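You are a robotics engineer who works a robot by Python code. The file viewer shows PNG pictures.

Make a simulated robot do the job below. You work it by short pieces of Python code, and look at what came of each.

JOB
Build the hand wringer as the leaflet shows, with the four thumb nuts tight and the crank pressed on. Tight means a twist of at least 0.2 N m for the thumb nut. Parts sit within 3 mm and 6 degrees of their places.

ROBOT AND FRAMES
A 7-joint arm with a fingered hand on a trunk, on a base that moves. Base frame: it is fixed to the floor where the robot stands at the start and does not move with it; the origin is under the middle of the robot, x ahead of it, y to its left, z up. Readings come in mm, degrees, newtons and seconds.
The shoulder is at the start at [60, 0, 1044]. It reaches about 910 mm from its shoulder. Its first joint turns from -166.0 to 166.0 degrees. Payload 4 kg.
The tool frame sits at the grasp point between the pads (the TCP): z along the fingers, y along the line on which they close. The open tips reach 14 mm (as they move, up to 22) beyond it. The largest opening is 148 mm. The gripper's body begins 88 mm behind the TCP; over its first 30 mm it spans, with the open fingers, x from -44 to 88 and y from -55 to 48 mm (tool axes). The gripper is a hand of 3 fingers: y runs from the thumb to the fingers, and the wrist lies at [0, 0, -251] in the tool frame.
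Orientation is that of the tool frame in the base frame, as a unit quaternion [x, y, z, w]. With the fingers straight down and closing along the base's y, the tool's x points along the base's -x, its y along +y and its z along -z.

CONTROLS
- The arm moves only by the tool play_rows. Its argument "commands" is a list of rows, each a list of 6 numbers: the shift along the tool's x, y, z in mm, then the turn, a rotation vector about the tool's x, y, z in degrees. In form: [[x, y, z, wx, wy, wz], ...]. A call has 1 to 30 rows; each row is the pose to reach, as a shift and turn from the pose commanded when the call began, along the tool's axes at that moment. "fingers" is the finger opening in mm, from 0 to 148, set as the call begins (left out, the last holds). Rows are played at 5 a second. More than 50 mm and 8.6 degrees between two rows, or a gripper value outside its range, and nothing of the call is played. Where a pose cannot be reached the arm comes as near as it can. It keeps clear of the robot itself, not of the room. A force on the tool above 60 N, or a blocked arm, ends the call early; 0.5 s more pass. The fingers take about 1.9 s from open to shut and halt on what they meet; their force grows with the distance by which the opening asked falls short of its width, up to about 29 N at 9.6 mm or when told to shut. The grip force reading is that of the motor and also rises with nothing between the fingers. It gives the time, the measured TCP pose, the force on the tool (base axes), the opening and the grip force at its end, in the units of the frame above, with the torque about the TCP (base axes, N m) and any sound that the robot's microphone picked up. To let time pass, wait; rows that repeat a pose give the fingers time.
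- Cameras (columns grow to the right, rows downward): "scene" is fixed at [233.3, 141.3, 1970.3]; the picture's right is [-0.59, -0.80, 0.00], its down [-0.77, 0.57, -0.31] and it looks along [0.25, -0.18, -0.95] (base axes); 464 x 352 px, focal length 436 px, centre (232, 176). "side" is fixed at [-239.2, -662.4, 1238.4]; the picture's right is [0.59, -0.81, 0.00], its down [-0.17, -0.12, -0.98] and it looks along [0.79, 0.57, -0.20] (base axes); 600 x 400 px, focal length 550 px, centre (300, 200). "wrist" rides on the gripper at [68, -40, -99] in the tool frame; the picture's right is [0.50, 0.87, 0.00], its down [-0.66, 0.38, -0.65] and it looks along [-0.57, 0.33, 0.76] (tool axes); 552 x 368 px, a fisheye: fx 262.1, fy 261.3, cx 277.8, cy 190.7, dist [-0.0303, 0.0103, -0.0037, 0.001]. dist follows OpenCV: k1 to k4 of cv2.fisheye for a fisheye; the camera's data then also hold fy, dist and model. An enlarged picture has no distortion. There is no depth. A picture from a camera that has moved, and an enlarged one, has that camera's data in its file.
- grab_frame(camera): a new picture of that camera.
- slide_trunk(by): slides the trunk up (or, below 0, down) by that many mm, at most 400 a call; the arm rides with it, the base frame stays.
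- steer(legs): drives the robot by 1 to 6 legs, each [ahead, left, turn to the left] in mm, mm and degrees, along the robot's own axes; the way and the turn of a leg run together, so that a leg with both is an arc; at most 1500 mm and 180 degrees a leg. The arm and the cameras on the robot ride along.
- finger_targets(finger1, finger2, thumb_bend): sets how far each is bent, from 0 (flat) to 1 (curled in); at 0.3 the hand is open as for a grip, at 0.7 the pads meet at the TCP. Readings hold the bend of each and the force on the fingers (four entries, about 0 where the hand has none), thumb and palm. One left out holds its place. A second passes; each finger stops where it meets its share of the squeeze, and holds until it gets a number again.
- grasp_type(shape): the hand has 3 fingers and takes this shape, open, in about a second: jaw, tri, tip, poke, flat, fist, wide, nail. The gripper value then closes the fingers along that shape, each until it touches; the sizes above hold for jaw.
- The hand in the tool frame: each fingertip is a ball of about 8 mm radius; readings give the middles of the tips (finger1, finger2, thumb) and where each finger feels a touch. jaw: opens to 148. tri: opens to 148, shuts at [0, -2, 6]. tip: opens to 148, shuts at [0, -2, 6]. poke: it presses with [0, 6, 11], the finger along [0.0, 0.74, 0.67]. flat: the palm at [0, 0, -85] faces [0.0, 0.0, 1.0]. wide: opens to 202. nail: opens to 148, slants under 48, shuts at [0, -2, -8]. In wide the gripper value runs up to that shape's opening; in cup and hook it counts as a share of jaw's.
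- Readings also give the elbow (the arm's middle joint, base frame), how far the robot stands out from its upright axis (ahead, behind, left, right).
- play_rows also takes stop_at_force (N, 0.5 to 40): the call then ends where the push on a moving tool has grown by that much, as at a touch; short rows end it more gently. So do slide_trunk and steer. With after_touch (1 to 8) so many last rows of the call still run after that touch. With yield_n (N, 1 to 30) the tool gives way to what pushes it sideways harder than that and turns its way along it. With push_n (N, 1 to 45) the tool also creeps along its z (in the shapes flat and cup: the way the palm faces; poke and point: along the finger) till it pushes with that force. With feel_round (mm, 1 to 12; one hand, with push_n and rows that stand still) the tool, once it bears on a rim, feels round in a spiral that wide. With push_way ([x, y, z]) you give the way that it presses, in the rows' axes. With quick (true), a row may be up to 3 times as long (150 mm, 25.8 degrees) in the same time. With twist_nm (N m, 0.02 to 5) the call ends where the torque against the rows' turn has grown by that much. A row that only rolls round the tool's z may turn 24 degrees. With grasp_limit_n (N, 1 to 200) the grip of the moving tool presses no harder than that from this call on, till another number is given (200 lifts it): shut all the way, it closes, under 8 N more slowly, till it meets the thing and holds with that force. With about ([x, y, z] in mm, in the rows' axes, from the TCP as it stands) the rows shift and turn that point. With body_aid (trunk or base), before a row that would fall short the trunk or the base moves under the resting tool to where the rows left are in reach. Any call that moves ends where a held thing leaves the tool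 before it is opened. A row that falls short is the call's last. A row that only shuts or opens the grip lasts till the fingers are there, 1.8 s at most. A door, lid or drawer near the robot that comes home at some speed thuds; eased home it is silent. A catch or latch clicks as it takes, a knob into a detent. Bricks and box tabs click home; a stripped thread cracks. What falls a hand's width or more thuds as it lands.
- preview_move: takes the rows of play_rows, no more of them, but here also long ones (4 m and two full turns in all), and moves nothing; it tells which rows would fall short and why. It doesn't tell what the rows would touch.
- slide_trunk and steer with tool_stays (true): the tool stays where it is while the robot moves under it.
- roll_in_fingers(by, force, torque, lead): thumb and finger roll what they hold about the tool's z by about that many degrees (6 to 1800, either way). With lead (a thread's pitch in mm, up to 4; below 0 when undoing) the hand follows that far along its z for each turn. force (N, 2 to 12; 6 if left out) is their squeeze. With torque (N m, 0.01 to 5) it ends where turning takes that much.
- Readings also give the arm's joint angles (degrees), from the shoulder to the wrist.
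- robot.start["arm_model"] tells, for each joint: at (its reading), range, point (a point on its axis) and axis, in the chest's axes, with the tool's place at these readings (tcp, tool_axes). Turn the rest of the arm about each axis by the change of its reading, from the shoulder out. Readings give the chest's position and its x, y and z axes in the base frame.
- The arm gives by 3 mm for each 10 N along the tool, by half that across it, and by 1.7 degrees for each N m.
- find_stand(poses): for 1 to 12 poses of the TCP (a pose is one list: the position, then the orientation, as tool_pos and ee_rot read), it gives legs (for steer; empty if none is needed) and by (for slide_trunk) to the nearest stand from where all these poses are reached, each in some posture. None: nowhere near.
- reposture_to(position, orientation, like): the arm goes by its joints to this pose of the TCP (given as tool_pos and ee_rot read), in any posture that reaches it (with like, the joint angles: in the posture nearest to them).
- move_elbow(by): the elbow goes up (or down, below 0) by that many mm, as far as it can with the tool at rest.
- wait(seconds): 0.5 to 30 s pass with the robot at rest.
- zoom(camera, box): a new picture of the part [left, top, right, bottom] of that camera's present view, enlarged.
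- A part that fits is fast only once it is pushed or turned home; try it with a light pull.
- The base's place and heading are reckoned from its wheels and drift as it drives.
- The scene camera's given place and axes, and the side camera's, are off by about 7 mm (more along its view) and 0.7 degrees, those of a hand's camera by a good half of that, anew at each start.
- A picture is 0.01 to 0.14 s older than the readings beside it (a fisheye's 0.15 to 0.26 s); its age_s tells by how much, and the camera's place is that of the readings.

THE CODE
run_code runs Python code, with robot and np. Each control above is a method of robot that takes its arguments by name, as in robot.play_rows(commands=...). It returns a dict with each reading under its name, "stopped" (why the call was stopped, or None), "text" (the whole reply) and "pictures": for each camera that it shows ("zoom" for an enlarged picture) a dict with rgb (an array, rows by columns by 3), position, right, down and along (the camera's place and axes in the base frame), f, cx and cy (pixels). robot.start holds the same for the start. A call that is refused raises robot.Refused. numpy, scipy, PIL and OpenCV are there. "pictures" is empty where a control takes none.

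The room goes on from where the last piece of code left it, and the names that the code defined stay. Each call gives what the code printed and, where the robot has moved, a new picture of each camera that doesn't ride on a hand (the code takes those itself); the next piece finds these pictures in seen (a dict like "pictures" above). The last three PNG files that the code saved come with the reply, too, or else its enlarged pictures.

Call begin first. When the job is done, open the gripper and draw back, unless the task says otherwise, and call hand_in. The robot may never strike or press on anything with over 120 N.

Request:
begin()

```text
The code runs in /workdir/runs/start0.
clock: 0.0
tool_pos: [241.0, -235.4, 1155.5]
ee_rot: [0.0, 1.0, 0.0, 0.001]
contact_force: [0.1, -0.8, -1.1]
wrist_torque: [-0.02, 0.04, 0.01]
grip_width: 147.8
grasp_force: 0.0
shape: jaw
bend: [0.3, 0.3, 0.3]
finger forces: [0.0, 0.0, 0.0, 0.0, 0.0, 0.0]
fingertips: [[70.9, 40.6, 5.9], [-70.8, 40.7, 5.0], [0.0, -82.6, 5.5]]
joint angles: [6.9, -14.3, -36.2, 103.0, -8.4, 88.7, -132.0]
elbow: [3.3, -18.5, 1376.4]
trunk travel left (down, up): [-479.0, 111.0]
robot x, y, heading: [0.5, 3.9, 0.1]
stands out: [323.0, 285.0, 312.0, 327.0]
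chest position: [-0.5, 0.8, 1043.3]
chest axes: [[1.0, 0.0, 0.0], [0.0, 1.0, 0.0], [0.0, 0.0, 1.0]]
at 0 s; pictures: scene, side
```

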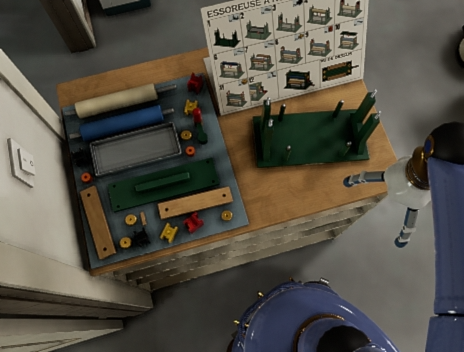

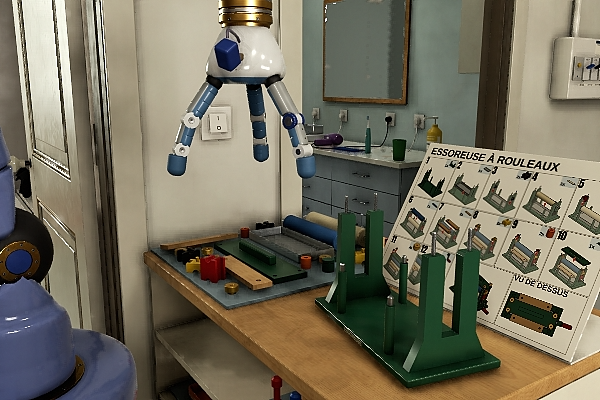

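```python
from PIL import Image
import json
print({k:v for k,v in robot.start.items() if k not in('pictures','text')})
def save(p,name,scale=1):
    im=Image.fromarray(p['rgb'])
    if scale!=1: im=im.resize((int(im.width*scale),int(im.height*scale)),Image.LANCZOS)
    im.save(name)
r=robot.zoom(camera='scene',box=[195,0,375,120]); print(r['text']); save(r['pictures']['zoom'],'a.png'); print(r['pictures']['zoom']['rgb'].shape)
r=robot.zoom(camera='side',box=[380,135,600,370]); save(r['pictures']['zoom'],'b.png')
r=robot.zoom(camera='scene',box=[50,60,260,280]); save(r['pictures']['zoom'],'c.png')
```

```text
{'stopped': None, 'clock': 0.0, 'tool_pos': [241.0, -235.4, 1155.5], 'ee_rot': [0.0, 1.0, 0.0, 0.001], 'contact_force': [0.1, -0.8, -1.1], 'wrist_torque': [-0.02, 0.04, 0.01], 'grip_width': 147.8, 'grasp_force': 0.0, 'shape': 'jaw', 'bend': [0.3, 0.3, 0.3], 'finger forces': [0.0, 0.0, 0.0, 0.0, 0.0, 0.0], 'fingertips': [[70.9, 40.6, 5.9], [-70.8, 40.7, 5.0], [0.0, -82.6, 5.5]], 'joint angles': [6.9, -14.3, -36.2, 103.0, -8.4, 88.7, -132.0], 'elbow': [3.3, -18.5, 1376.4], 'trunk travel left (down, up)': [-479.0, 111.0], 'robot x, y, heading': [0.5, 3.9, 0.1], 'stands out': [323.0, 285.0, 312.0, 327.0], 'chest position': [-0.5, 0.8, 1043.3], 'chest axes': [[1.0, 0.0, 0.0], [0.0, 1.0, 0.0], [0.0, 0.0, 1.0]], 'arm_model': {'at': [6.88, -14.32, -36.19, 102.97, -8.4, 88.69, -132.03], 'range': [[-164.0, 164.0], [-84.0, 118.0], [-147.0, 147.0], [2.0, 147.0], [-164.0, 164.0], [-115.0, 115.0], [-172.0, 172.0]], 'point': [[60.0, 0.0, -161.7], [60.0, 0.0, 0.2], [35.2, 3.0, 98.0], [3.2, -14.9, 333.6], [77.1, -88.6, 367.4], [240.4, -235.8, 362.3], [240.4, -235.8, 292.3]], 'axis': [[0.0, 0.0, -1.0], [0.1198, 0.9928, 0.0], [-0.2455, 0.0296, 0.9689], [0.6646, 0.7328, 0.146], [0.7428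, -0.6691, -0.0229], [0.6693, 0.743, 0.0], [0.0, 0.0001, -1.0]], 'slides': [False, False, False, False, False, False, False], 'tcp': [240.4, -235.8, 111.6], 'tool_axes': [[-1.0, -0.0003, 0.0], [-0.0003, 1.0, 0.0001], [0.0, 0.0001, -1.0]]}}
2.58 times; it has an f, cx and cy of its own
(352, 464, 3)
at 0 s; pictures: a.png, b.png, c.png
```

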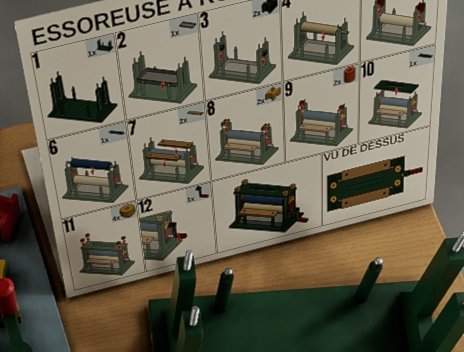

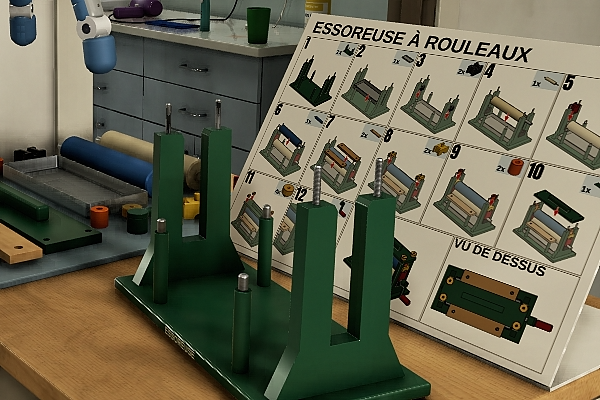

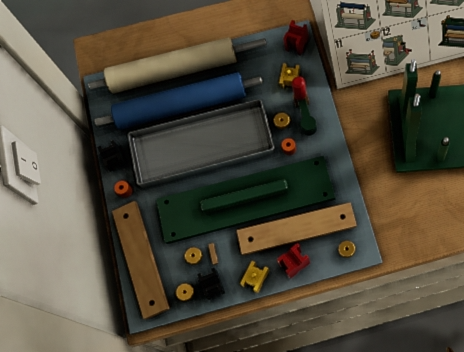

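```python
def zooms(cam,boxes,name,cols=2,scale=1):
    ims=[robot.zoom(camera=cam,box=b)['pictures']['zoom']['rgb'] for b in boxes]
    h=max(i.shape[0] for i in ims); w=max(i.shape[1] for i in ims)
    rows=(len(ims)+cols-1)//cols
    M=np.zeros((h*rows,w*cols,3),np.uint8)
    for k,i in enumerate(ims): M[(k//cols)*h:(k//cols)*h+i.shape[0],(k%cols)*w:(k%cols)*w+i.shape[1]]=i
    im=Image.fromarray(M)
    if scale!=1: im=im.resize((int(im.width*scale),int(im.height*scale)),Image.LANCZOS)
    im.save(name)
zooms('scene',[[205,5,282,63],[262,0,339,58],[300,0,377,58],[210,55,287,113],[272,50,349,108],[295,40,372,98]],'a.png',cols=3)
zooms('side',[[410,150,510,217],[490,160,590,227],[400,190,500,257],[500,200,600,267],[490,260,590,327],[380,215,480,282]],'b.png',cols=2)
```

```text
at 0 s; pictures: a.png, b.png
```

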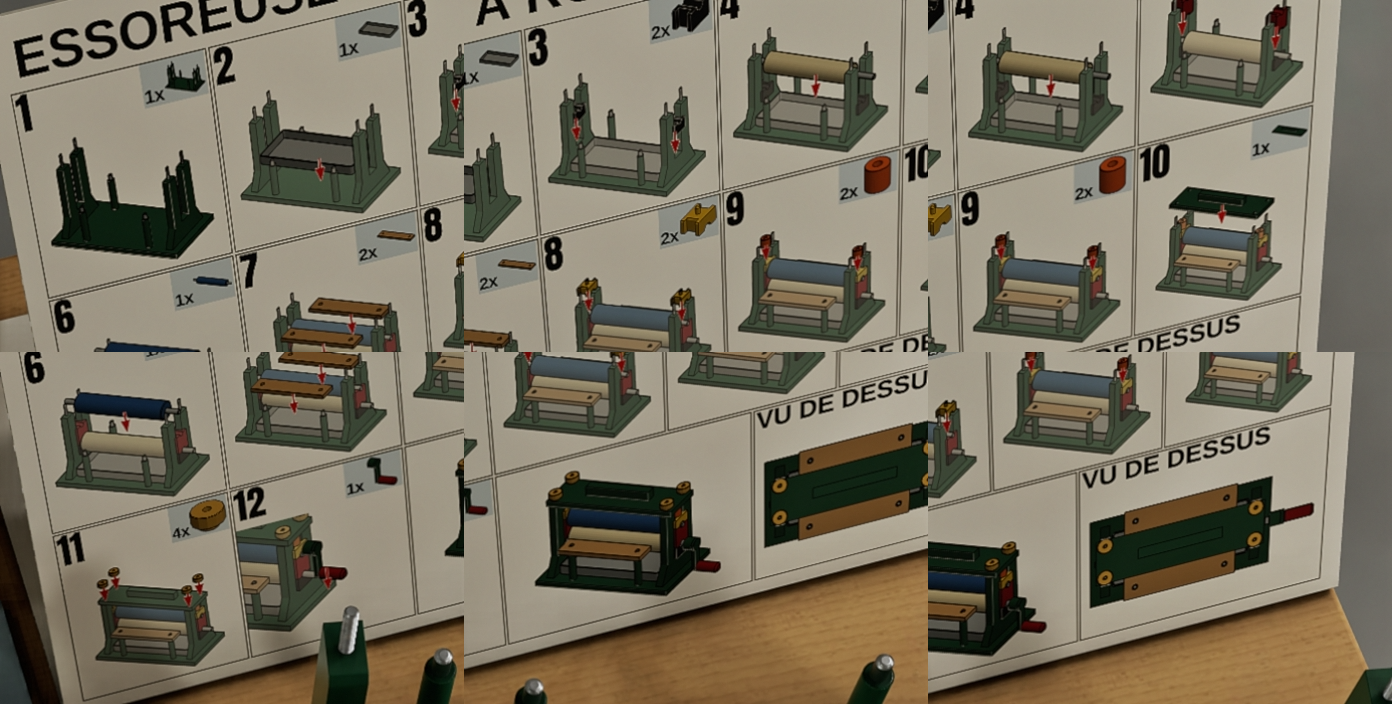

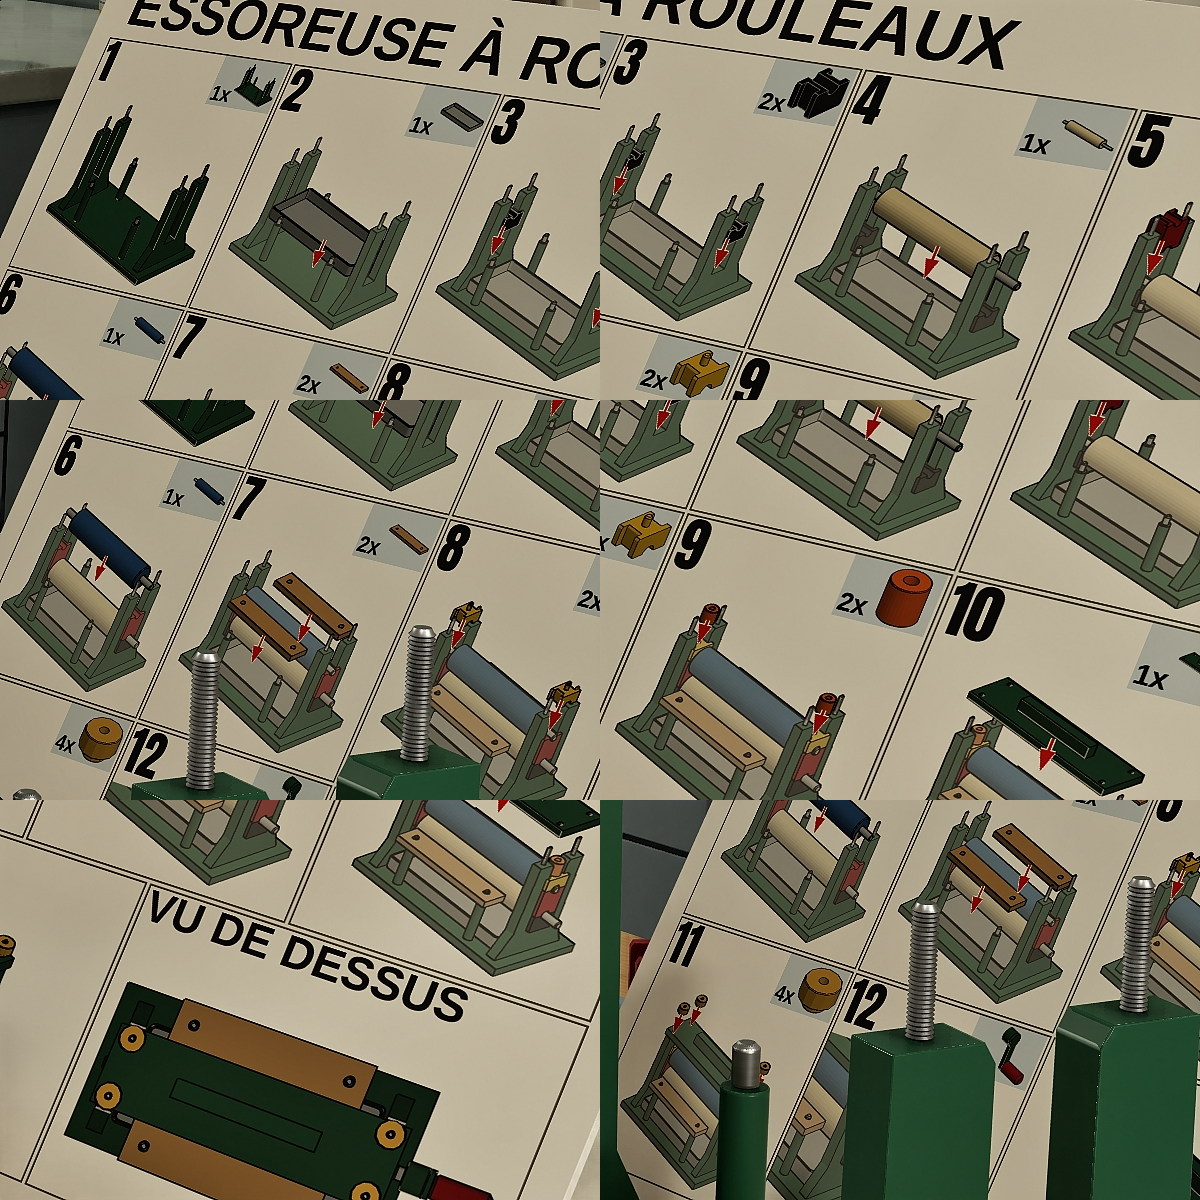

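```python
zooms('scene',[[150,65,227,123],[150,110,227,168],[55,80,132,138],[60,135,137,193],[90,200,167,258],[160,190,237,248]],'a.png',cols=3)
zooms('side',[[150,225,250,292],[230,205,330,272],[180,250,280,317],[280,230,380,297]],'b.png',cols=2)
zooms('scene',[[245,85,322,170],[310,80,390,170]],'c.png',cols=2,scale=1.5)
```

```text
at 0 s; pictures: a.png, b.png, c.png
```

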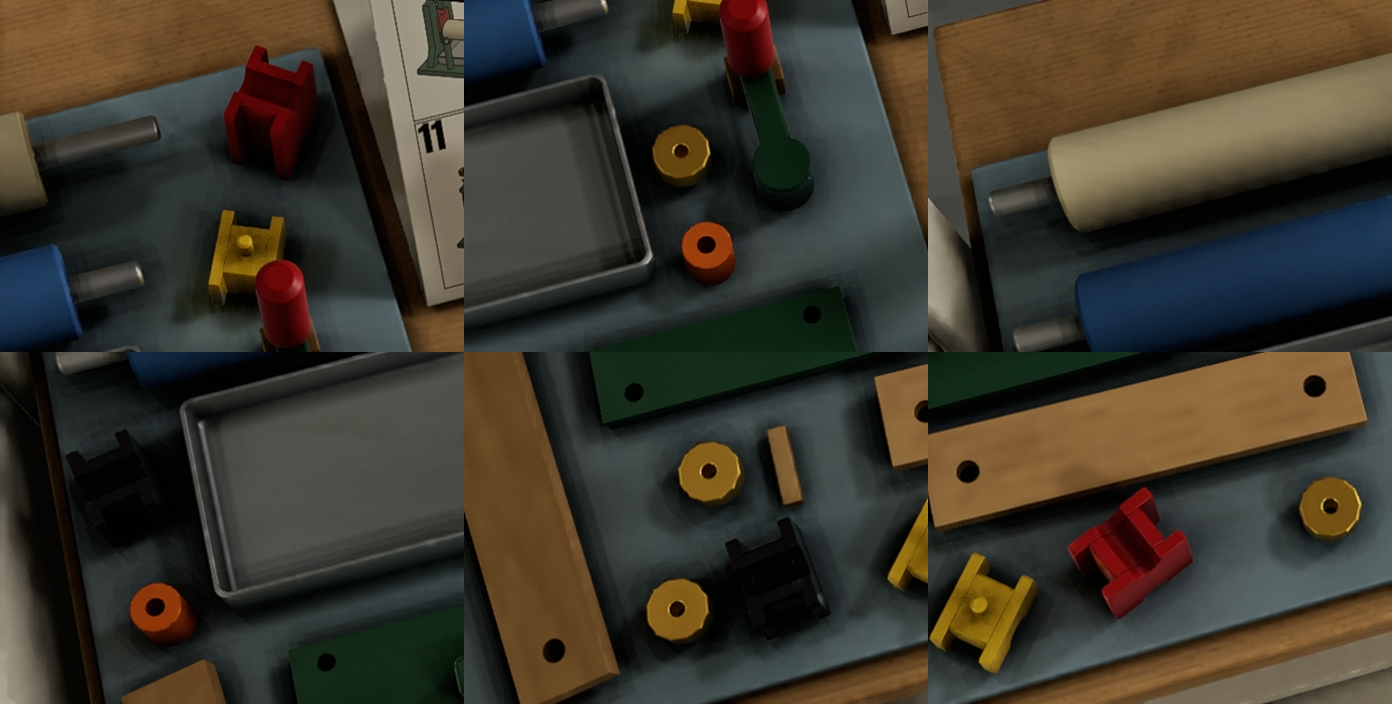

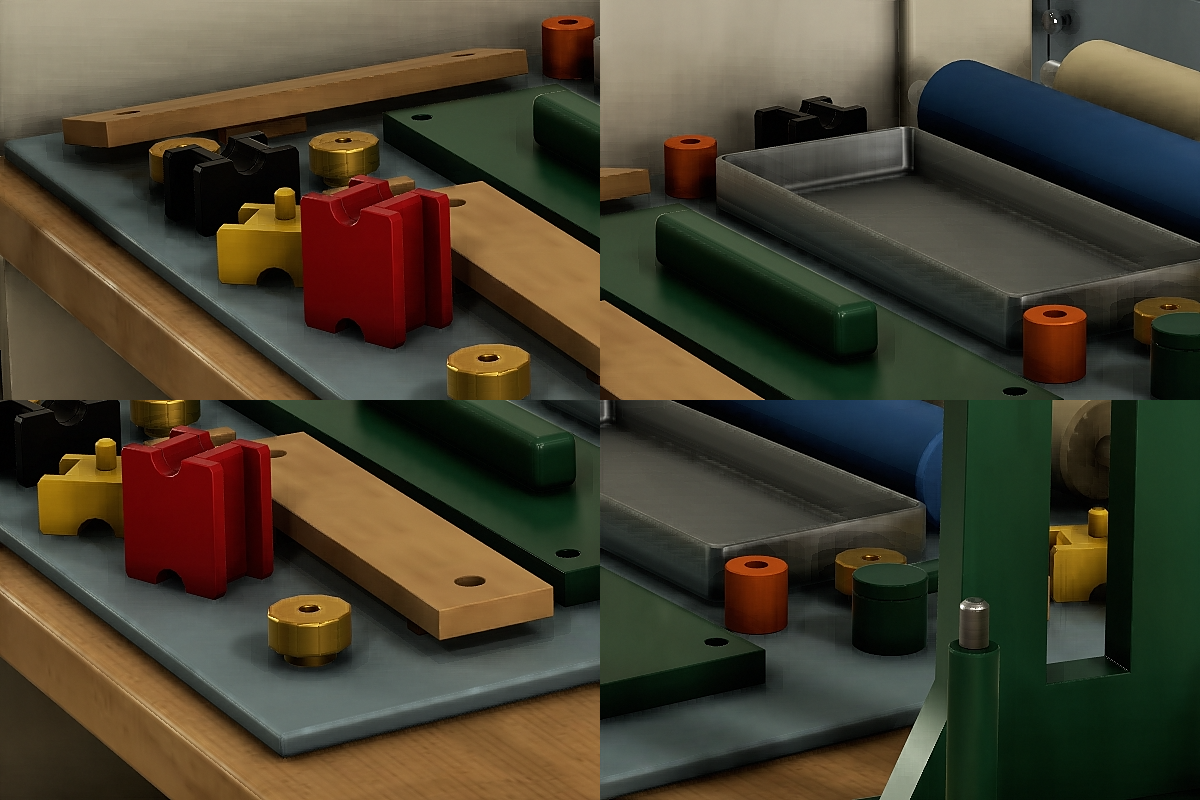

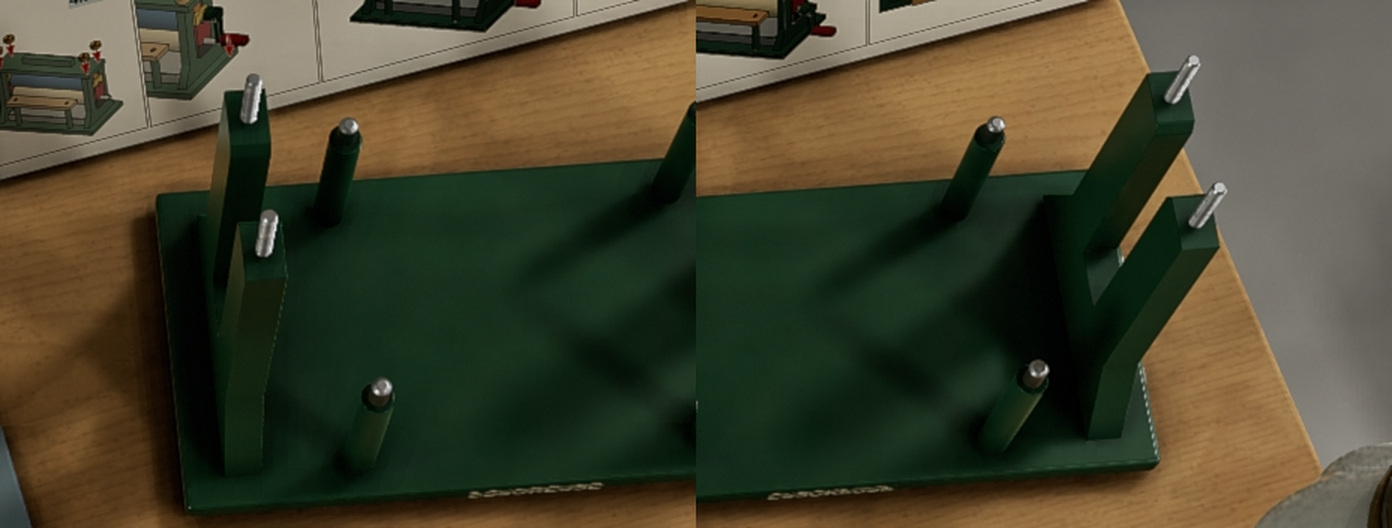

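```python
import cv2
from scipy.spatial.transform import Rotation as Rot
np.set_printoptions(precision=1,suppress=True,linewidth=160)
def camR(p): return np.array([p['right'],p['down'],p['along']],float).T
def ray(p,u,v):
    if p.get('dist') is not None and p.get('model'):
        K=np.array([[p['f'],0,p['cx']],[0,p['fy'],p['cy']],[0,0,1.]])
        x,y=cv2.fisheye.undistortPoints(np.array([[[u,v]]],float),K,np.array(p['dist'],float))[0,0]
    else:
        x=(u-p['cx'])/p['f']; y=(v-p['cy'])/p.get('fy',p['f'])
    d=camR(p)@np.array([x,y,1.]); return np.array(p['position'],float),d/np.linalg.norm(d)
def proj(p,X):
    X=np.atleast_2d(np.array(X,float)); c=(X-np.array(p['position']))@camR(p)
    if p.get('dist') is not None and p.get('model'):
        K=np.array([[p['f'],0,p['cx']],[0,p['fy'],p['cy']],[0,0,1.]])
        return cv2.fisheye.distortPoints((c[:,:2]/c[:,2:3])[None],K,np.array(p['dist'],float))[0]
    return np.c_[p['cx']+p['f']*c[:,0]/c[:,2],p['cy']+p.get('fy',p['f'])*c[:,1]/c[:,2]]
def tri(rays):
    A=np.zeros((3,3));b=np.zeros(3)
    for o,d in rays:
        M=np.eye(3)-np.outer(d,d);A+=M;b+=M@o
    X=np.linalg.solve(A,b)
    return X,[round(float(np.linalg.norm(np.cross(X-o,d))),1) for o,d in rays]
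def onz(p,u,v,z):
    o,d=ray(p,u,v); return o+d*(z-o[2])/d[2]
S=robot.start['pictures']['scene']; D=robot.start['pictures']['side']
print({k:v for k,v in S.items() if k!='rgb'}); print({k:v for k,v in D.items() if k!='rgb'})
for n,a,b in [('matcorner',(245,228),(227,309)),('stud LF',(270,108.5),(346,197)),('stud LB',(268.5,97),(376,193)),('stud RF',(378,111),(434,233)),('stud RB',(375,89),(470,229)),('nut',(227,215),(231.5,284.5)),('post RF',(354,143),(390.5,298)),('post LF',(289,147.5),(342,264))]:
    print(n,tri([ray(S,*a),ray(D,*b)]))
w=robot.grab_frame(camera='wrist'); print(w['text']); W=w['pictures']['wrist']; print({k:v for k,v in W.items() if k!='rgb'}); save(W,'a.png',2)
```

```text
{'position': array([ 233.3,  141.3, 1970.3]), 'right': array([-0.6, -0.8,  0. ]), 'down': array([-0.8,  0.6, -0.3]), 'along': array([ 0.2, -0.2, -1. ]), 'f': 435.8, 'cx': 232.0, 'cy': 176.0, 'age_s': 0.045}
{'position': array([-239.2, -662.4, 1238.4]), 'right': array([ 0.6, -0.8,  0. ]), 'down': array([-0.2, -0.1, -1. ]), 'along': array([ 0.8,  0.6, -0.2]), 'f': 549.5, 'cx': 300.0, 'cy': 200.0, 'age_s': 0.094}
matcorner (array([400.8, -25.8, 856.1]), [13.8, 13.8])
stud LF (array([ 546.5, -196.8, 1057.5]), [7.2, 7.2])
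stud LB (array([ 580.6, -223.5, 1056.5]), [4.7, 4.7])
stud RF (array([ 399.9, -404.5, 1055.3]), [2.8, 2.8])
stud RB (array([ 445.7, -435.8, 1056.2]), [1.4, 1.4])
nut (array([447. ,  -1.6, 883. ]), [8.4, 8.4])
post RF (array([ 387.6, -353.1,  960.3]), [3.4, 3.4])
post LF (array([ 477.9, -218.7,  955.9]), [6.3, 6.3])
taken
{'position': array([ 172.6, -276.2, 1254.7]), 'right': array([-0.5,  0.9,  0. ]), 'down': array([0.7, 0.4, 0.7]), 'along': array([ 0.6,  0.3, -0.8]), 'f': 262.1, 'cx': 277.8, 'cy': 190.7, 'fy': 261.3, 'dist': array([-0.,  0., -0.,  0.]), 'model': 'fisheye', 'age_s': 0.186}
at 0 s; pictures: a.png
```

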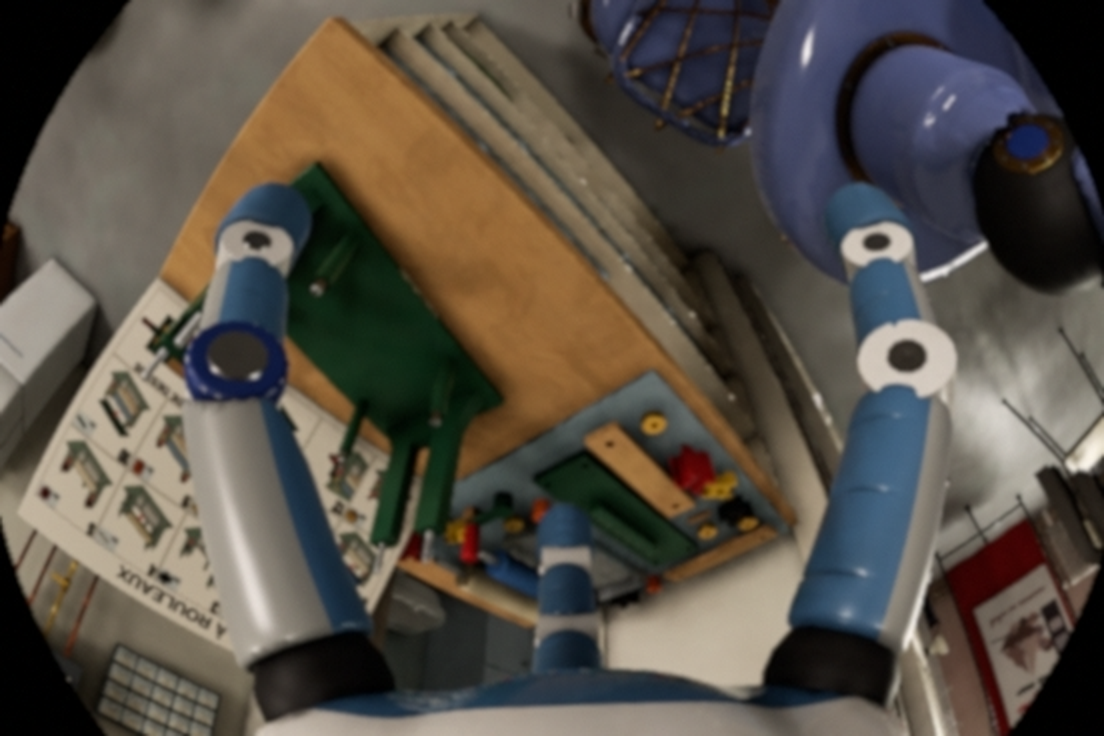

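```python
parts={'cream':((116,100),880),'blue':((121,121),880),'tray':((135,150),870),'bar':((163,182),880),'board1':((196,202),870),'board2':((97,222),870),'red1':((195,84),900),'yel1':((191,107),880),'crankhub':((202,138),885),'nutA':((186,135),870),'or1':((190,151),880),'or2':((86,177),880),'blk1':((80,158),880),'blk2':((140,237),880),'nutB':((131,220),870),'nutC':((125,243),870),'nutD':((227,215),870),'yel2':((169,233),880),'red2':((193,223),900),
'tabFL':((92,277),850),'tabBL':((56,84),850),'tabFR':((388,192),850),'tabBR':((362,88),850),'leafL':((221,115),850),'leafR':((362,89),850)}
for k,(uv,z) in parts.items():
    X=onz(S,*uv,z); print(k,X,round(np.hypot(X[0]-60,X[1])))
print(robot.start['text'][:300])
print([m for m in dir(robot) if not m.startswith('_')])
```

```text
cream [889.1  59.  880. ] 831
blue [826.2  81.9 880. ] 771
tray [735.9  96.5 870. ] 683
bar [611.8  86.3 880. ] 559
board1 [518.8  47.  870. ] 461
board2 [626.4 281.7 870. ] 633
red1 [ 789.1 -141.7  900. ] 743
yel1 [747.1 -96.8 880. ] 694
crankhub [651.1 -66.8 885. ] 595
nutA [690.2 -39.5 870. ] 631
or1 [641.3 -20.1 880. ] 582
or2 [743.5 241.5 880. ] 725
blk1 [799.1 227.2 880. ] 773
blk2 [525.5 213.2 880. ] 512
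nutB [579.  208.7 870. ] 559
nutC [537.9 252.7 870. ] 541
nutD [443.    2.5 870. ] 383
yel2 [490.6 148.9 880. ] 456
red2 [471.2  86.5 900. ] 420
tabFL [520. 367. 850.] 588
tabBL [1054.7  169.5  850. ] 1009
tabFR [ 242. -383.  850.] 424
tabBR [ 517.5 -536.   850. ] 705
leafL [ 690.2 -157.4  850. ] 650
leafR [ 515.  -533.8  850. ] 701
clock: 0.0
tool_pos: [241.0, -235.4, 1155.5]
ee_rot: [0.0, 1.0, 0.0, 0.001]
contact_force: [0.1, -0.8, -1.1]
wrist_torque: [-0.02, 0.04, 0.01]
grip_width: 147.8
grasp_force: 0.0
shape: jaw
bend: [0.3, 0.3, 0.3]
finger forces: [0.0, 0.0, 0.0, 0.0, 0.0, 0.0]
fingertips: [[70.9, 40.6, 5.9], [-70.8, 40.
['Refused', 'start']
at 0 s; pictures: none, as the robot has not moved
```

```python
r=robot.zoom(camera='scene',box=[100,180,400,352]); Z=r['pictures']['zoom']; 
im=Image.fromarray(np.clip(255*(Z['rgb']/255.)**0.6,0,255).astype(np.uint8)).resize((464*2,352*2),Image.LANCZOS); im.save('a.png'); print({k:v for k,v in Z.items() if k!='rgb'})
r=robot.zoom(camera='side',box=[0,150,375,400]); Z2=r['pictures']['zoom']; 
im=Image.fromarray(np.clip(255*(Z2['rgb']/255.)**0.6,0,255).astype(np.uint8)).resize((900,600),Image.LANCZOS); im.save('b.png')
nn=np.array([.938,-.348,0]); tt=np.array([.348,.938,0])
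for uv in [(150,290),(153,308),(130,352),(357,237),(300,252),(160,288)]:
    X=onz(S,*uv,0); print(uv,X,X@nn,X@tt)
def Rdown(yaw):  # tool z down, tool y along the base direction 'yaw' (deg)
    a=np.radians(yaw); y=np.array([np.cos(a),np.sin(a),0]); z=np.array([0,0,-1.]); return np.c_[np.cross(y,z),y,z]
def q(R): return Rot.from_matrix(R).as_quat().tolist()
for P in [[889,59,880],[789,-142,890],[799,227,880]]:
    r=robot.find_stand(poses=[P+q(Rdown(160))]); print(r['text'])
```

```text
{'position': array([ 233.3,  141.3, 1970.3]), 'right': array([-0.6, -0.8,  0. ]), 'down': array([-0.8,  0.6, -0.3]), 'along': array([ 0.2, -0.2, -1. ]), 'f': 674.1, 'cx': 204.2, 'cy': 79.8, 'age_s': 0.045}
(150, 290) [538.5 362.6   0. ] 378.94319998125036 527.4718269323287
(153, 308) [467.5 393.4   0. ] 301.56357031763434 531.7139683137868
(130, 352) [376.6 568.4   0. ] 155.48537445163296 664.1979535680841
(357, 237) [ 175.2 -522.3    0. ] 346.1526996238395 -428.9544951856014
(300, 252) [ 276.6 -270.9    0. ] 353.70417511295324 -157.87399746367544
(160, 288) [519.6 322.6   0. ] 375.0861373663939 483.41465985706935
legs: [[225.0, 75.0, 0.0], [0.0, 0.0, -15.0]]
by: 100.0
legs: [[225.0, 75.0, 0.0], [0.0, 0.0, -15.0]]
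by: 100.0
legs: [[225.0, 225.0, 0.0]]
by: 0.0
at 0 s; pictures: scene, side, a.png, b.png
```

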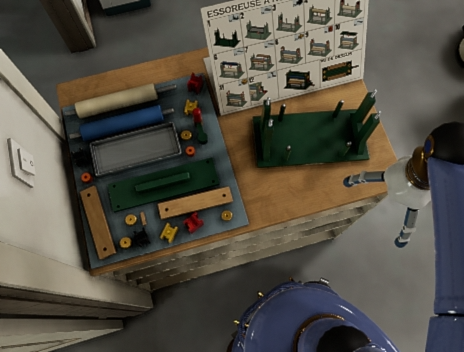

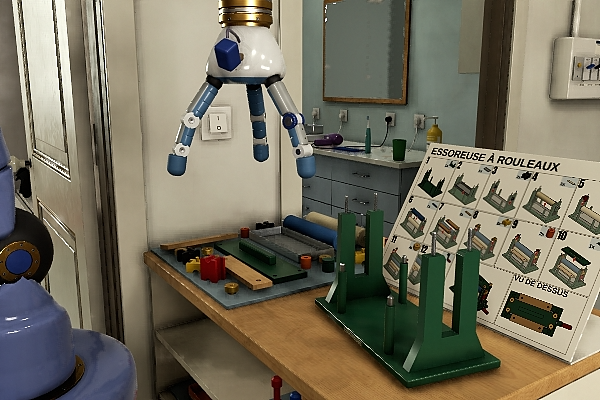

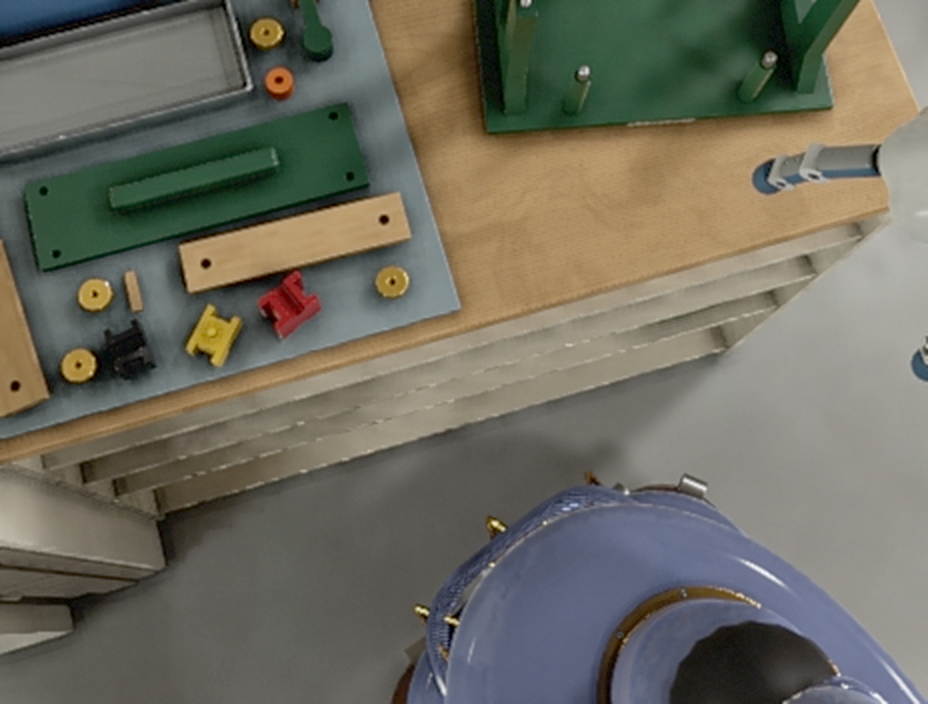

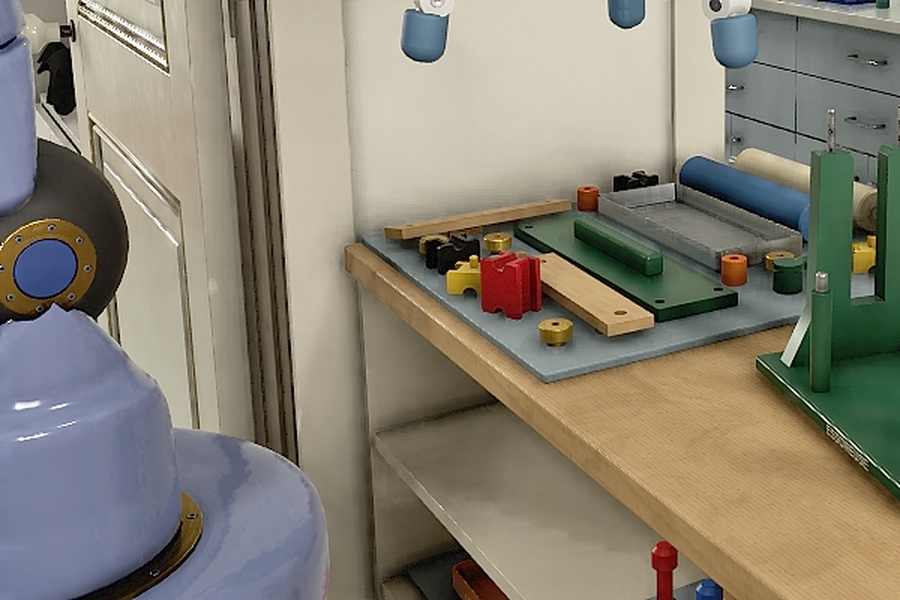

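```python
st={'r':robot.start}
def upd(r):
    if 'tool_pos' in r: st['r']=r
    return r
def pos(): return np.array(st['r']['tool_pos'],float)
def ori(): return Rot.from_quat(st['r']['ee_rot']).as_matrix()
def brief(r=None,tag=''):
    r=r or st['r']
    print(tag,'t',r.get('clock'),'pos',np.array(r['tool_pos']),'F',np.array(r['contact_force']),'T',np.round(r['wrist_torque'],2).tolist(),'w',r['grip_width'],'gf',r['grasp_force'],'stop',r['stopped'],('SOUND '+str([ (k,r[k]) for k in r if 'sound' in k or 'hear' in k])) if any(('sound' in k or 'hear' in k) for k in r) else '')
def relrow(P,R,P0=None,R0=None):
    P0=pos() if P0 is None else P0; R0=ori() if R0 is None else R0
    return list(R0.T@(np.array(P,float)-P0))+list(np.degrees(Rot.from_matrix(R0.T@R).as_rotvec()))
def path_rows(P,R,step=35,astep=7):
    P0=pos();R0=ori(); P=np.array(P,float)
    rv=Rot.from_matrix(R0.T@R).as_rotvec()
    n=int(max(1,np.ceil(np.linalg.norm(P-P0)/step),np.ceil(np.degrees(np.linalg.norm(rv))/astep)))
    return [[float(x) for x in list(R0.T@(P-P0)*k/n)+list(np.degrees(rv)*k/n)] for k in range(1,n+1)]
def goto(P,R=None,step=35,astep=7,hold=0,quiet=False,check=True,**kw):
    R=ori() if R is None else R
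    while True:
        rows=path_rows(P,R,step,astep)
        last=len(rows)+hold<=30
        rows=rows+[rows[-1]]*hold if last else rows[:min(28,len(rows)-1)]
        if check:
            pv=robot.preview_move(commands=rows)
            st['pv']=pv
            if not pv_ok(pv): raise RuntimeError('preview: '+pv['text'])
        r=upd(robot.play_rows(commands=rows,**kw))
        if last or r['stopped']: break
    if not quiet or r['stopped']: brief(r)
    return r
pv=robot.preview_move(commands=path_rows([170,-280,1170],ori())); print(pv)
pv=robot.preview_move(commands=path_rows([900,-280,1170],ori())); print(pv)
```

```text
{'stopped': None, 'text': 'every row is in reach\nfingertips at the last pose, as now bent (base frame): [[98.0, -239.0, 1165.0], [240.0, -239.0, 1165.0], [169.0, -362.0, 1165.0]]', 'every row is in reach': '', 'fingertips at the last pose, as now bent (base frame)': [[98.0, -239.0, 1165.0], [240.0, -239.0, 1165.0], [169.0, -362.0, 1165.0]], 'pictures': {}}
{'stopped': None, 'text': 'would fall short: row 9, 10, 11, 12, 13, 14, 15, 16, 17, 18, 19 (row 9: joint 6 at its end (1 is at the shoulder); short by 5.0 mm and 0.0 degrees; no clear posture reaches the last pose from here; it does with the base 450.0 mm ahead and 0.0 to the left; with body_aid the robot looks for a place from which the rows are in reach)\nfingertips at the last pose, as now bent (base frame): [[828.0, -239.0, 1163.0], [970.0, -239.0, 1163.0], [899.0, -362.0, 1163.0]]', 'would fall short': 'row 9, 10, 11, 12, 13, 14, 15, 16, 17, 18, 19 (row 9: joint 6 at its end (1 is at the shoulder); short by 5.0 mm and 0.0 degrees; no clear posture reaches the last pose from here; it does with the base 450.0 mm ahead and 0.0 to the left; with body_aid the robot looks for a place from which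 the rows are in reach)', 'fingertips at the last pose, as now bent (base frame)': [[828.0, -239.0, 1163.0], [970.0, -239.0, 1163.0], [899.0, -362.0, 1163.0]], 'pictures': {}}
at 0 s; pictures: scene, side
```

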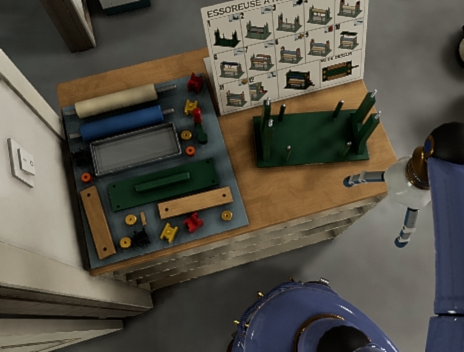

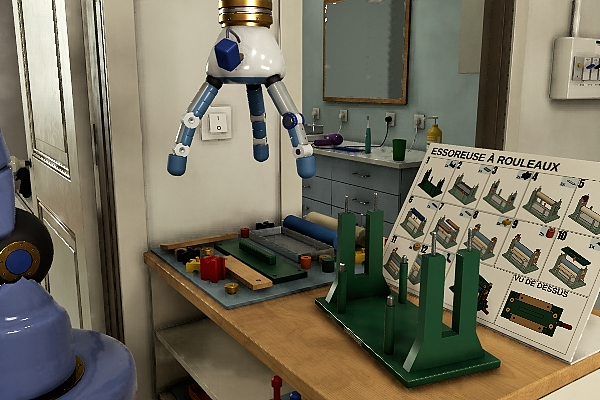

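```python
def pv_ok(pv): return 'every row is in reach' in pv['text']
r=goto([150,-300,1170]); print(r['text']); print(r.keys(), r['pictures'].keys())
w=robot.zoom(camera='wrist',box=[220,0,552,221]); W=w['pictures']['zoom']; save(W,'a.png',2); print(w['text'],{k:v for k,v in W.items() if k!='rgb'})
```

```text
t 1.3 pos [ 149.4 -300.7 1170.9] F [ 0.3  0.1 -0.7] T [-0.02, -0.02, -0.03] w 147.8 gf 0.1 stop None 
clock: 1.3
tool_pos: [149.4, -300.7, 1170.9]
ee_rot: [0.0, 1.0, 0.001, 0.002]
contact_force: [0.3, 0.1, -0.7]
wrist_torque: [-0.02, -0.02, -0.03]
grip_width: 147.8
grasp_force: 0.1
shape: jaw
bend: [0.3, 0.3, 0.3]
finger forces: [0.0, 0.1, 0.0, 0.0, 0.0, 0.0]
fingertips: [[70.9, 40.6, 5.9], [-70.8, 40.7, 5.0], [0.0, -82.6, 5.5]]
joint angles: [10.3, -14.0, -50.8, 97.3, -10.7, 91.6, -150.6]
elbow: [-5.6, -17.6, 1379.6]
joints allow a turn about the tool's z of: [330.0, -60.0]
trunk travel left (down, up): [-479.0, 111.0]
robot x, y, heading: [0.5, 3.9, 0.1]
stands out: [261.0, 285.0, 312.0, 392.0]
chest position: [-0.6, 0.9, 1043.3]
chest axes: [[1.0, 0.0, 0.0001], [0.0, 1.0, -0.0001], [-0.0001, 0.0001, 1.0]]
dict_keys(['stopped', 'text', 'clock', 'tool_pos', 'ee_rot', 'contact_force', 'wrist_torque', 'grip_width', 'grasp_force', 'shape', 'bend', 'finger forces', 'fingertips', 'joint angles', 'elbow', "joints allow a turn about the tool's z of", 'trunk travel left (down, up)', 'robot x, y, heading', 'stands out', 'chest position', 'chest axes', 'pictures']) dict_keys([])
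0.87 times; it has an f, cx and cy of its own {'position': array([  81.6, -341.4, 1269.1]), 'right': array([-0.5,  0.9,  0. ]), 'down': array([0.7, 0.4, 0.7]), 'along': array([ 0.6,  0.3, -0.8]), 'f': 227.4, 'cx': 64.2, 'cy': 487.5, 'age_s': 0.188}
at 1 s; pictures: scene, side, a.png
```

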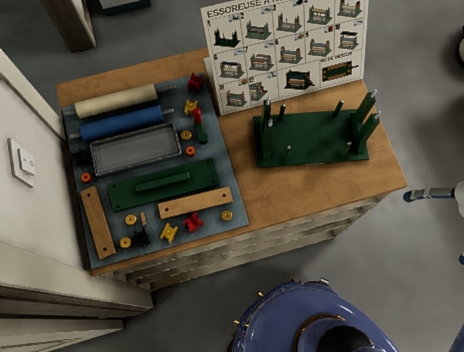

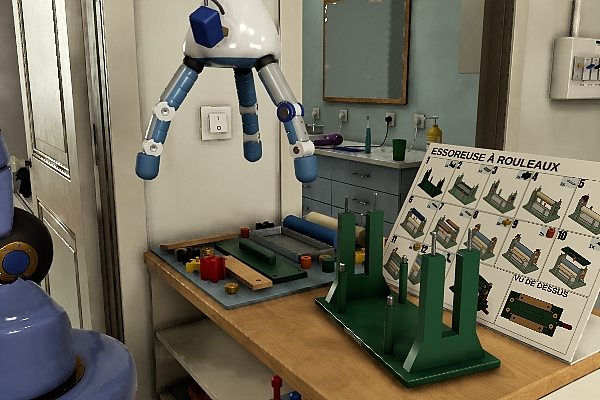

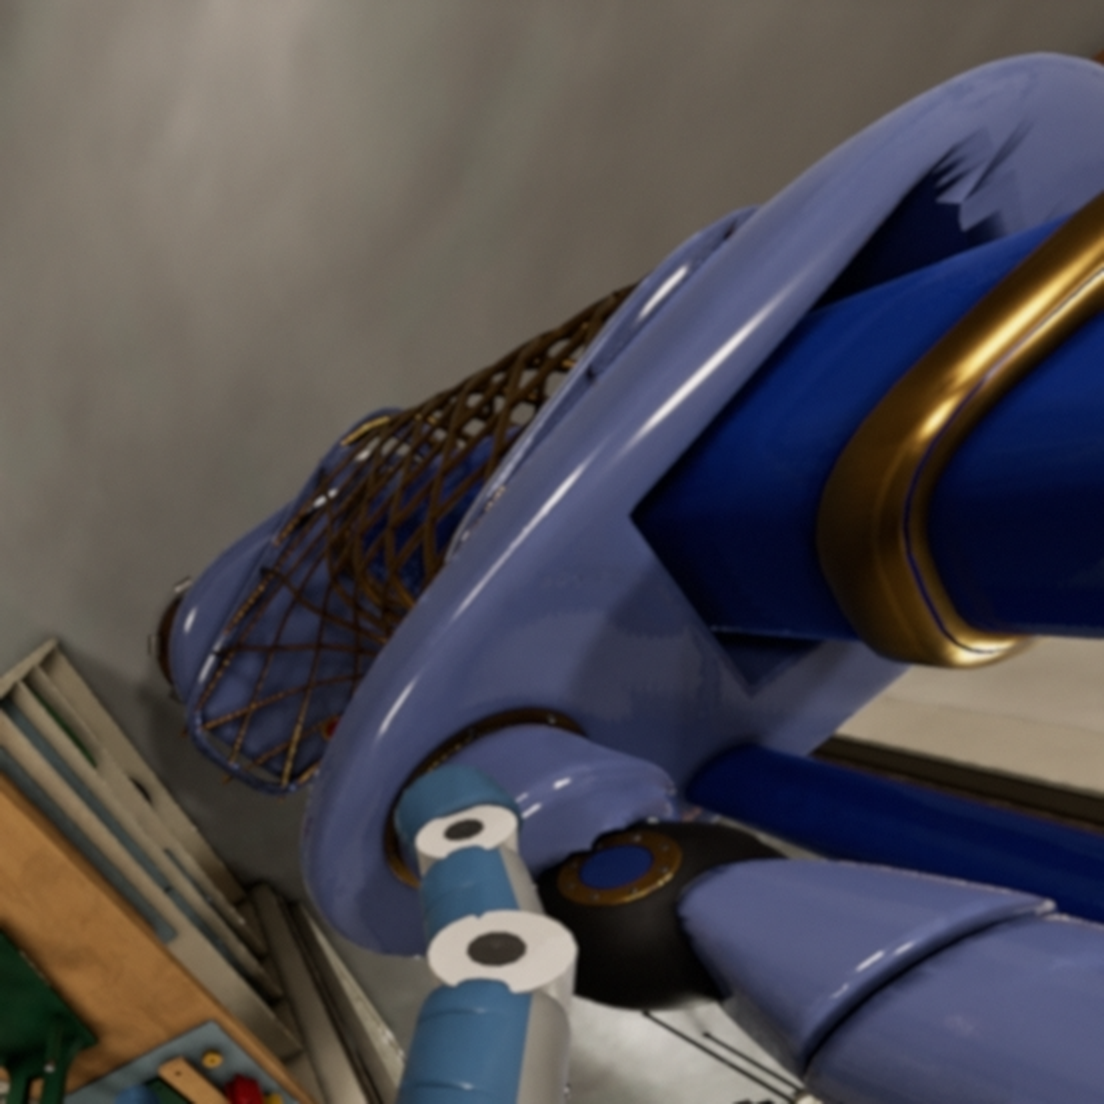

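```python
print('leaf TL',tri([ray(S,201,7),ray(D,429.5,142.5)]))
print('leaf BR',tri([ray(S,362,88),ray(D,571,362)]))
print('table FL',tri([ray(S,92,277),ray(D,144,252)]))
print('switch',tri([ray(S,25,163),ray(D,217,123)]))
W=robot.grab_frame(camera='wrist')['pictures']['wrist']
np.set_printoptions(precision=5,suppress=True)
print({k:v for k,v in W.items() if k!='rgb'})
Rc_nom=ori().T@camR(W); pc_nom=ori().T@(W['position']-pos()); print(Rc_nom,pc_nom)
print(S['right'],S['down'],S['along'])
np.set_printoptions(precision=1,suppress=True)
import os; print(os.cpu_count(), cv2.__version__, hasattr(cv2,'SIFT_create'))
try:
    import matplotlib; print('mpl')
except Exception as e: print(e)
```

```text
leaf TL (array([ 833.4, -212.5, 1122.5]), [1.9, 1.9])
leaf BR (array([ 522.4, -545.9,  863.4]), [16.6, 16.6])
table FL (array([529. , 357.6, 858.8]), [13.5, 13.5])
switch (array([ 724.2,  294.8, 1147.1]), [8.8, 8.8])
{'position': array([  81.6, -341.4, 1269.1]), 'right': array([-0.5   ,  0.866 ,  0.0002]), 'down': array([0.6539, 0.3774, 0.6557]), 'along': array([ 0.5678,  0.3279, -0.755 ]), 'f': 262.1, 'cx': 277.8, 'cy': 190.7, 'fy': 261.3, 'dist': array([-0.0303,  0.0103, -0.0037,  0.001 ]), 'model': 'fisheye', 'age_s': 0.188}
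[[ 0.5     -0.65652 -0.56477]
 [ 0.866    0.37871  0.32639]
 [-0.00047 -0.65232  0.75792]] [ 67.4065  -40.50325 -98.55162]
[-0.5941 -0.8044  0.    ] [-0.7651  0.5651 -0.3086] [ 0.2482 -0.1833 -0.9512]
2 4.12.0 True
No module named 'matplotlib'
at 1 s; pictures: none, as the robot has not moved
```

```python
PC=np.array([68.,-40,-99]); RC=Rc_nom.copy()
# nominal camera axes, exact
a=np.array([-0.5678,0.3279,0.755]);a/=np.linalg.norm(a); rr=np.array([.5,.8660254,0]); dd=np.cross(a,rr); RC=np.c_[rr,dd,a]
views={}
def wz(name,box=None,X=None,half=None):
    """zoom the wrist camera; store with the tool pose implied by the picture's own data"""
    if box is None:
        W=robot.grab_frame(camera='wrist')['pictures']['wrist']; u,v=proj(W,X)[0]
        u=np.clip(u,half,552-half); v=np.clip(v,half,368-half)
        box=[float(u-half),float(v-half),float(u+half),float(v+half)]
    p=robot.zoom(camera='wrist',box=[int(round(b)) for b in box])['pictures']['zoom']
    p=dict(p); p['tpos']=pos(); p['tR']=ori(); p['kind']='wrist'; views[name]=p; return p
def lookpose(C,T,roll=0):
    C=np.array(C,float); a=np.array(T,float)-C; a/=np.linalg.norm(a)
    up=np.array([0,0,1.]); r_=np.cross(up,a); r_/=np.linalg.norm(r_)   # picture is upside down when the hand points down
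    d_=np.cross(a,r_); Rw=np.c_[r_,d_,a]@Rot.from_euler('z',roll,degrees=True).as_matrix()
    R=Rw@RC.T; return C-R@PC,R
def montage(ims,name,cols=3,scale=1,gamma=1):
    ims=[i['rgb'] if isinstance(i,dict) else i for i in ims]
    h=max(i.shape[0] for i in ims); w=max(i.shape[1] for i in ims); rows=(len(ims)+cols-1)//cols
    M=np.zeros((h*rows,w*cols,3),np.uint8)
    for k,i in enumerate(ims): M[(k//cols)*h:(k//cols)*h+i.shape[0],(k%cols)*w:(k%cols)*w+i.shape[1]]=i
    if gamma!=1: M=np.clip(255*(M/255.)**gamma,0,255).astype(np.uint8)
    im=Image.fromarray(M)
    if scale!=1: im=im.resize((int(im.width*scale),int(im.height*scale)),Image.LANCZOS)
    im.save(name)
goto([330,-250,1190],Rdown(60))
P,R=lookpose([350,-230,1280],[650,-360,1000]); print(P,R[:,2])
goto(P,R); robot.wait(seconds=0.5)
p=wz('c0',box=[168,60,388,280]); save(p,'a.png',1.5)
W=robot.grab_frame(camera='wrist')['pictures']['wrist']; save(W,'b.png',1.5)
print(st['r']['text'])
```

```text
t 3.0 pos [ 331.1 -250.2 1188.3] F [-0.4  0.1 -0.1] T [-0.02, -0.01, -0.01] w 147.8 gf 0.1 stop None 
[ 435.2 -266.2 1193.7] [ 0.1 -0.1 -1. ]
 t 4.3 pos [ 433.9 -263.8 1192.2] F [0.4 0.4 0. ] T [-0.02, -0.02, 0.0] w 147.8 gf 0.0 stop None 
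clock: 4.3
tool_pos: [433.9, -263.8, 1192.2]
ee_rot: [0.447, 0.892, 0.003, 0.071]
contact_force: [0.4, 0.4, 0.0]
wrist_torque: [-0.02, -0.02, 0.0]
grip_width: 147.8
grasp_force: 0.0
shape: jaw
bend: [0.3, 0.3, 0.3]
finger forces: [0.0, 0.0, 0.0, 0.0, 0.1, 0.0]
fingertips: [[70.9, 40.6, 5.9], [-70.8, 40.7, 5.0], [0.0, -82.6, 5.5]]
joint angles: [7.3, 14.5, -38.3, 71.1, 11.7, 89.7, -80.2]
elbow: [168.1, -36.2, 1360.5]
joints allow a turn about the tool's z of: [280.0, -90.0]
trunk travel left (down, up): [-479.0, 111.0]
robot x, y, heading: [0.5, 3.9, 0.1]
stands out: [521.0, 285.0, 312.0, 326.0]
chest position: [-0.6, 0.9, 1043.3]
chest axes: [[1.0, 0.0, 0.0001], [0.0, 1.0, -0.0001], [-0.0001, 0.0001, 1.0]]
at 5 s; pictures: scene, side, a.png, b.png
```

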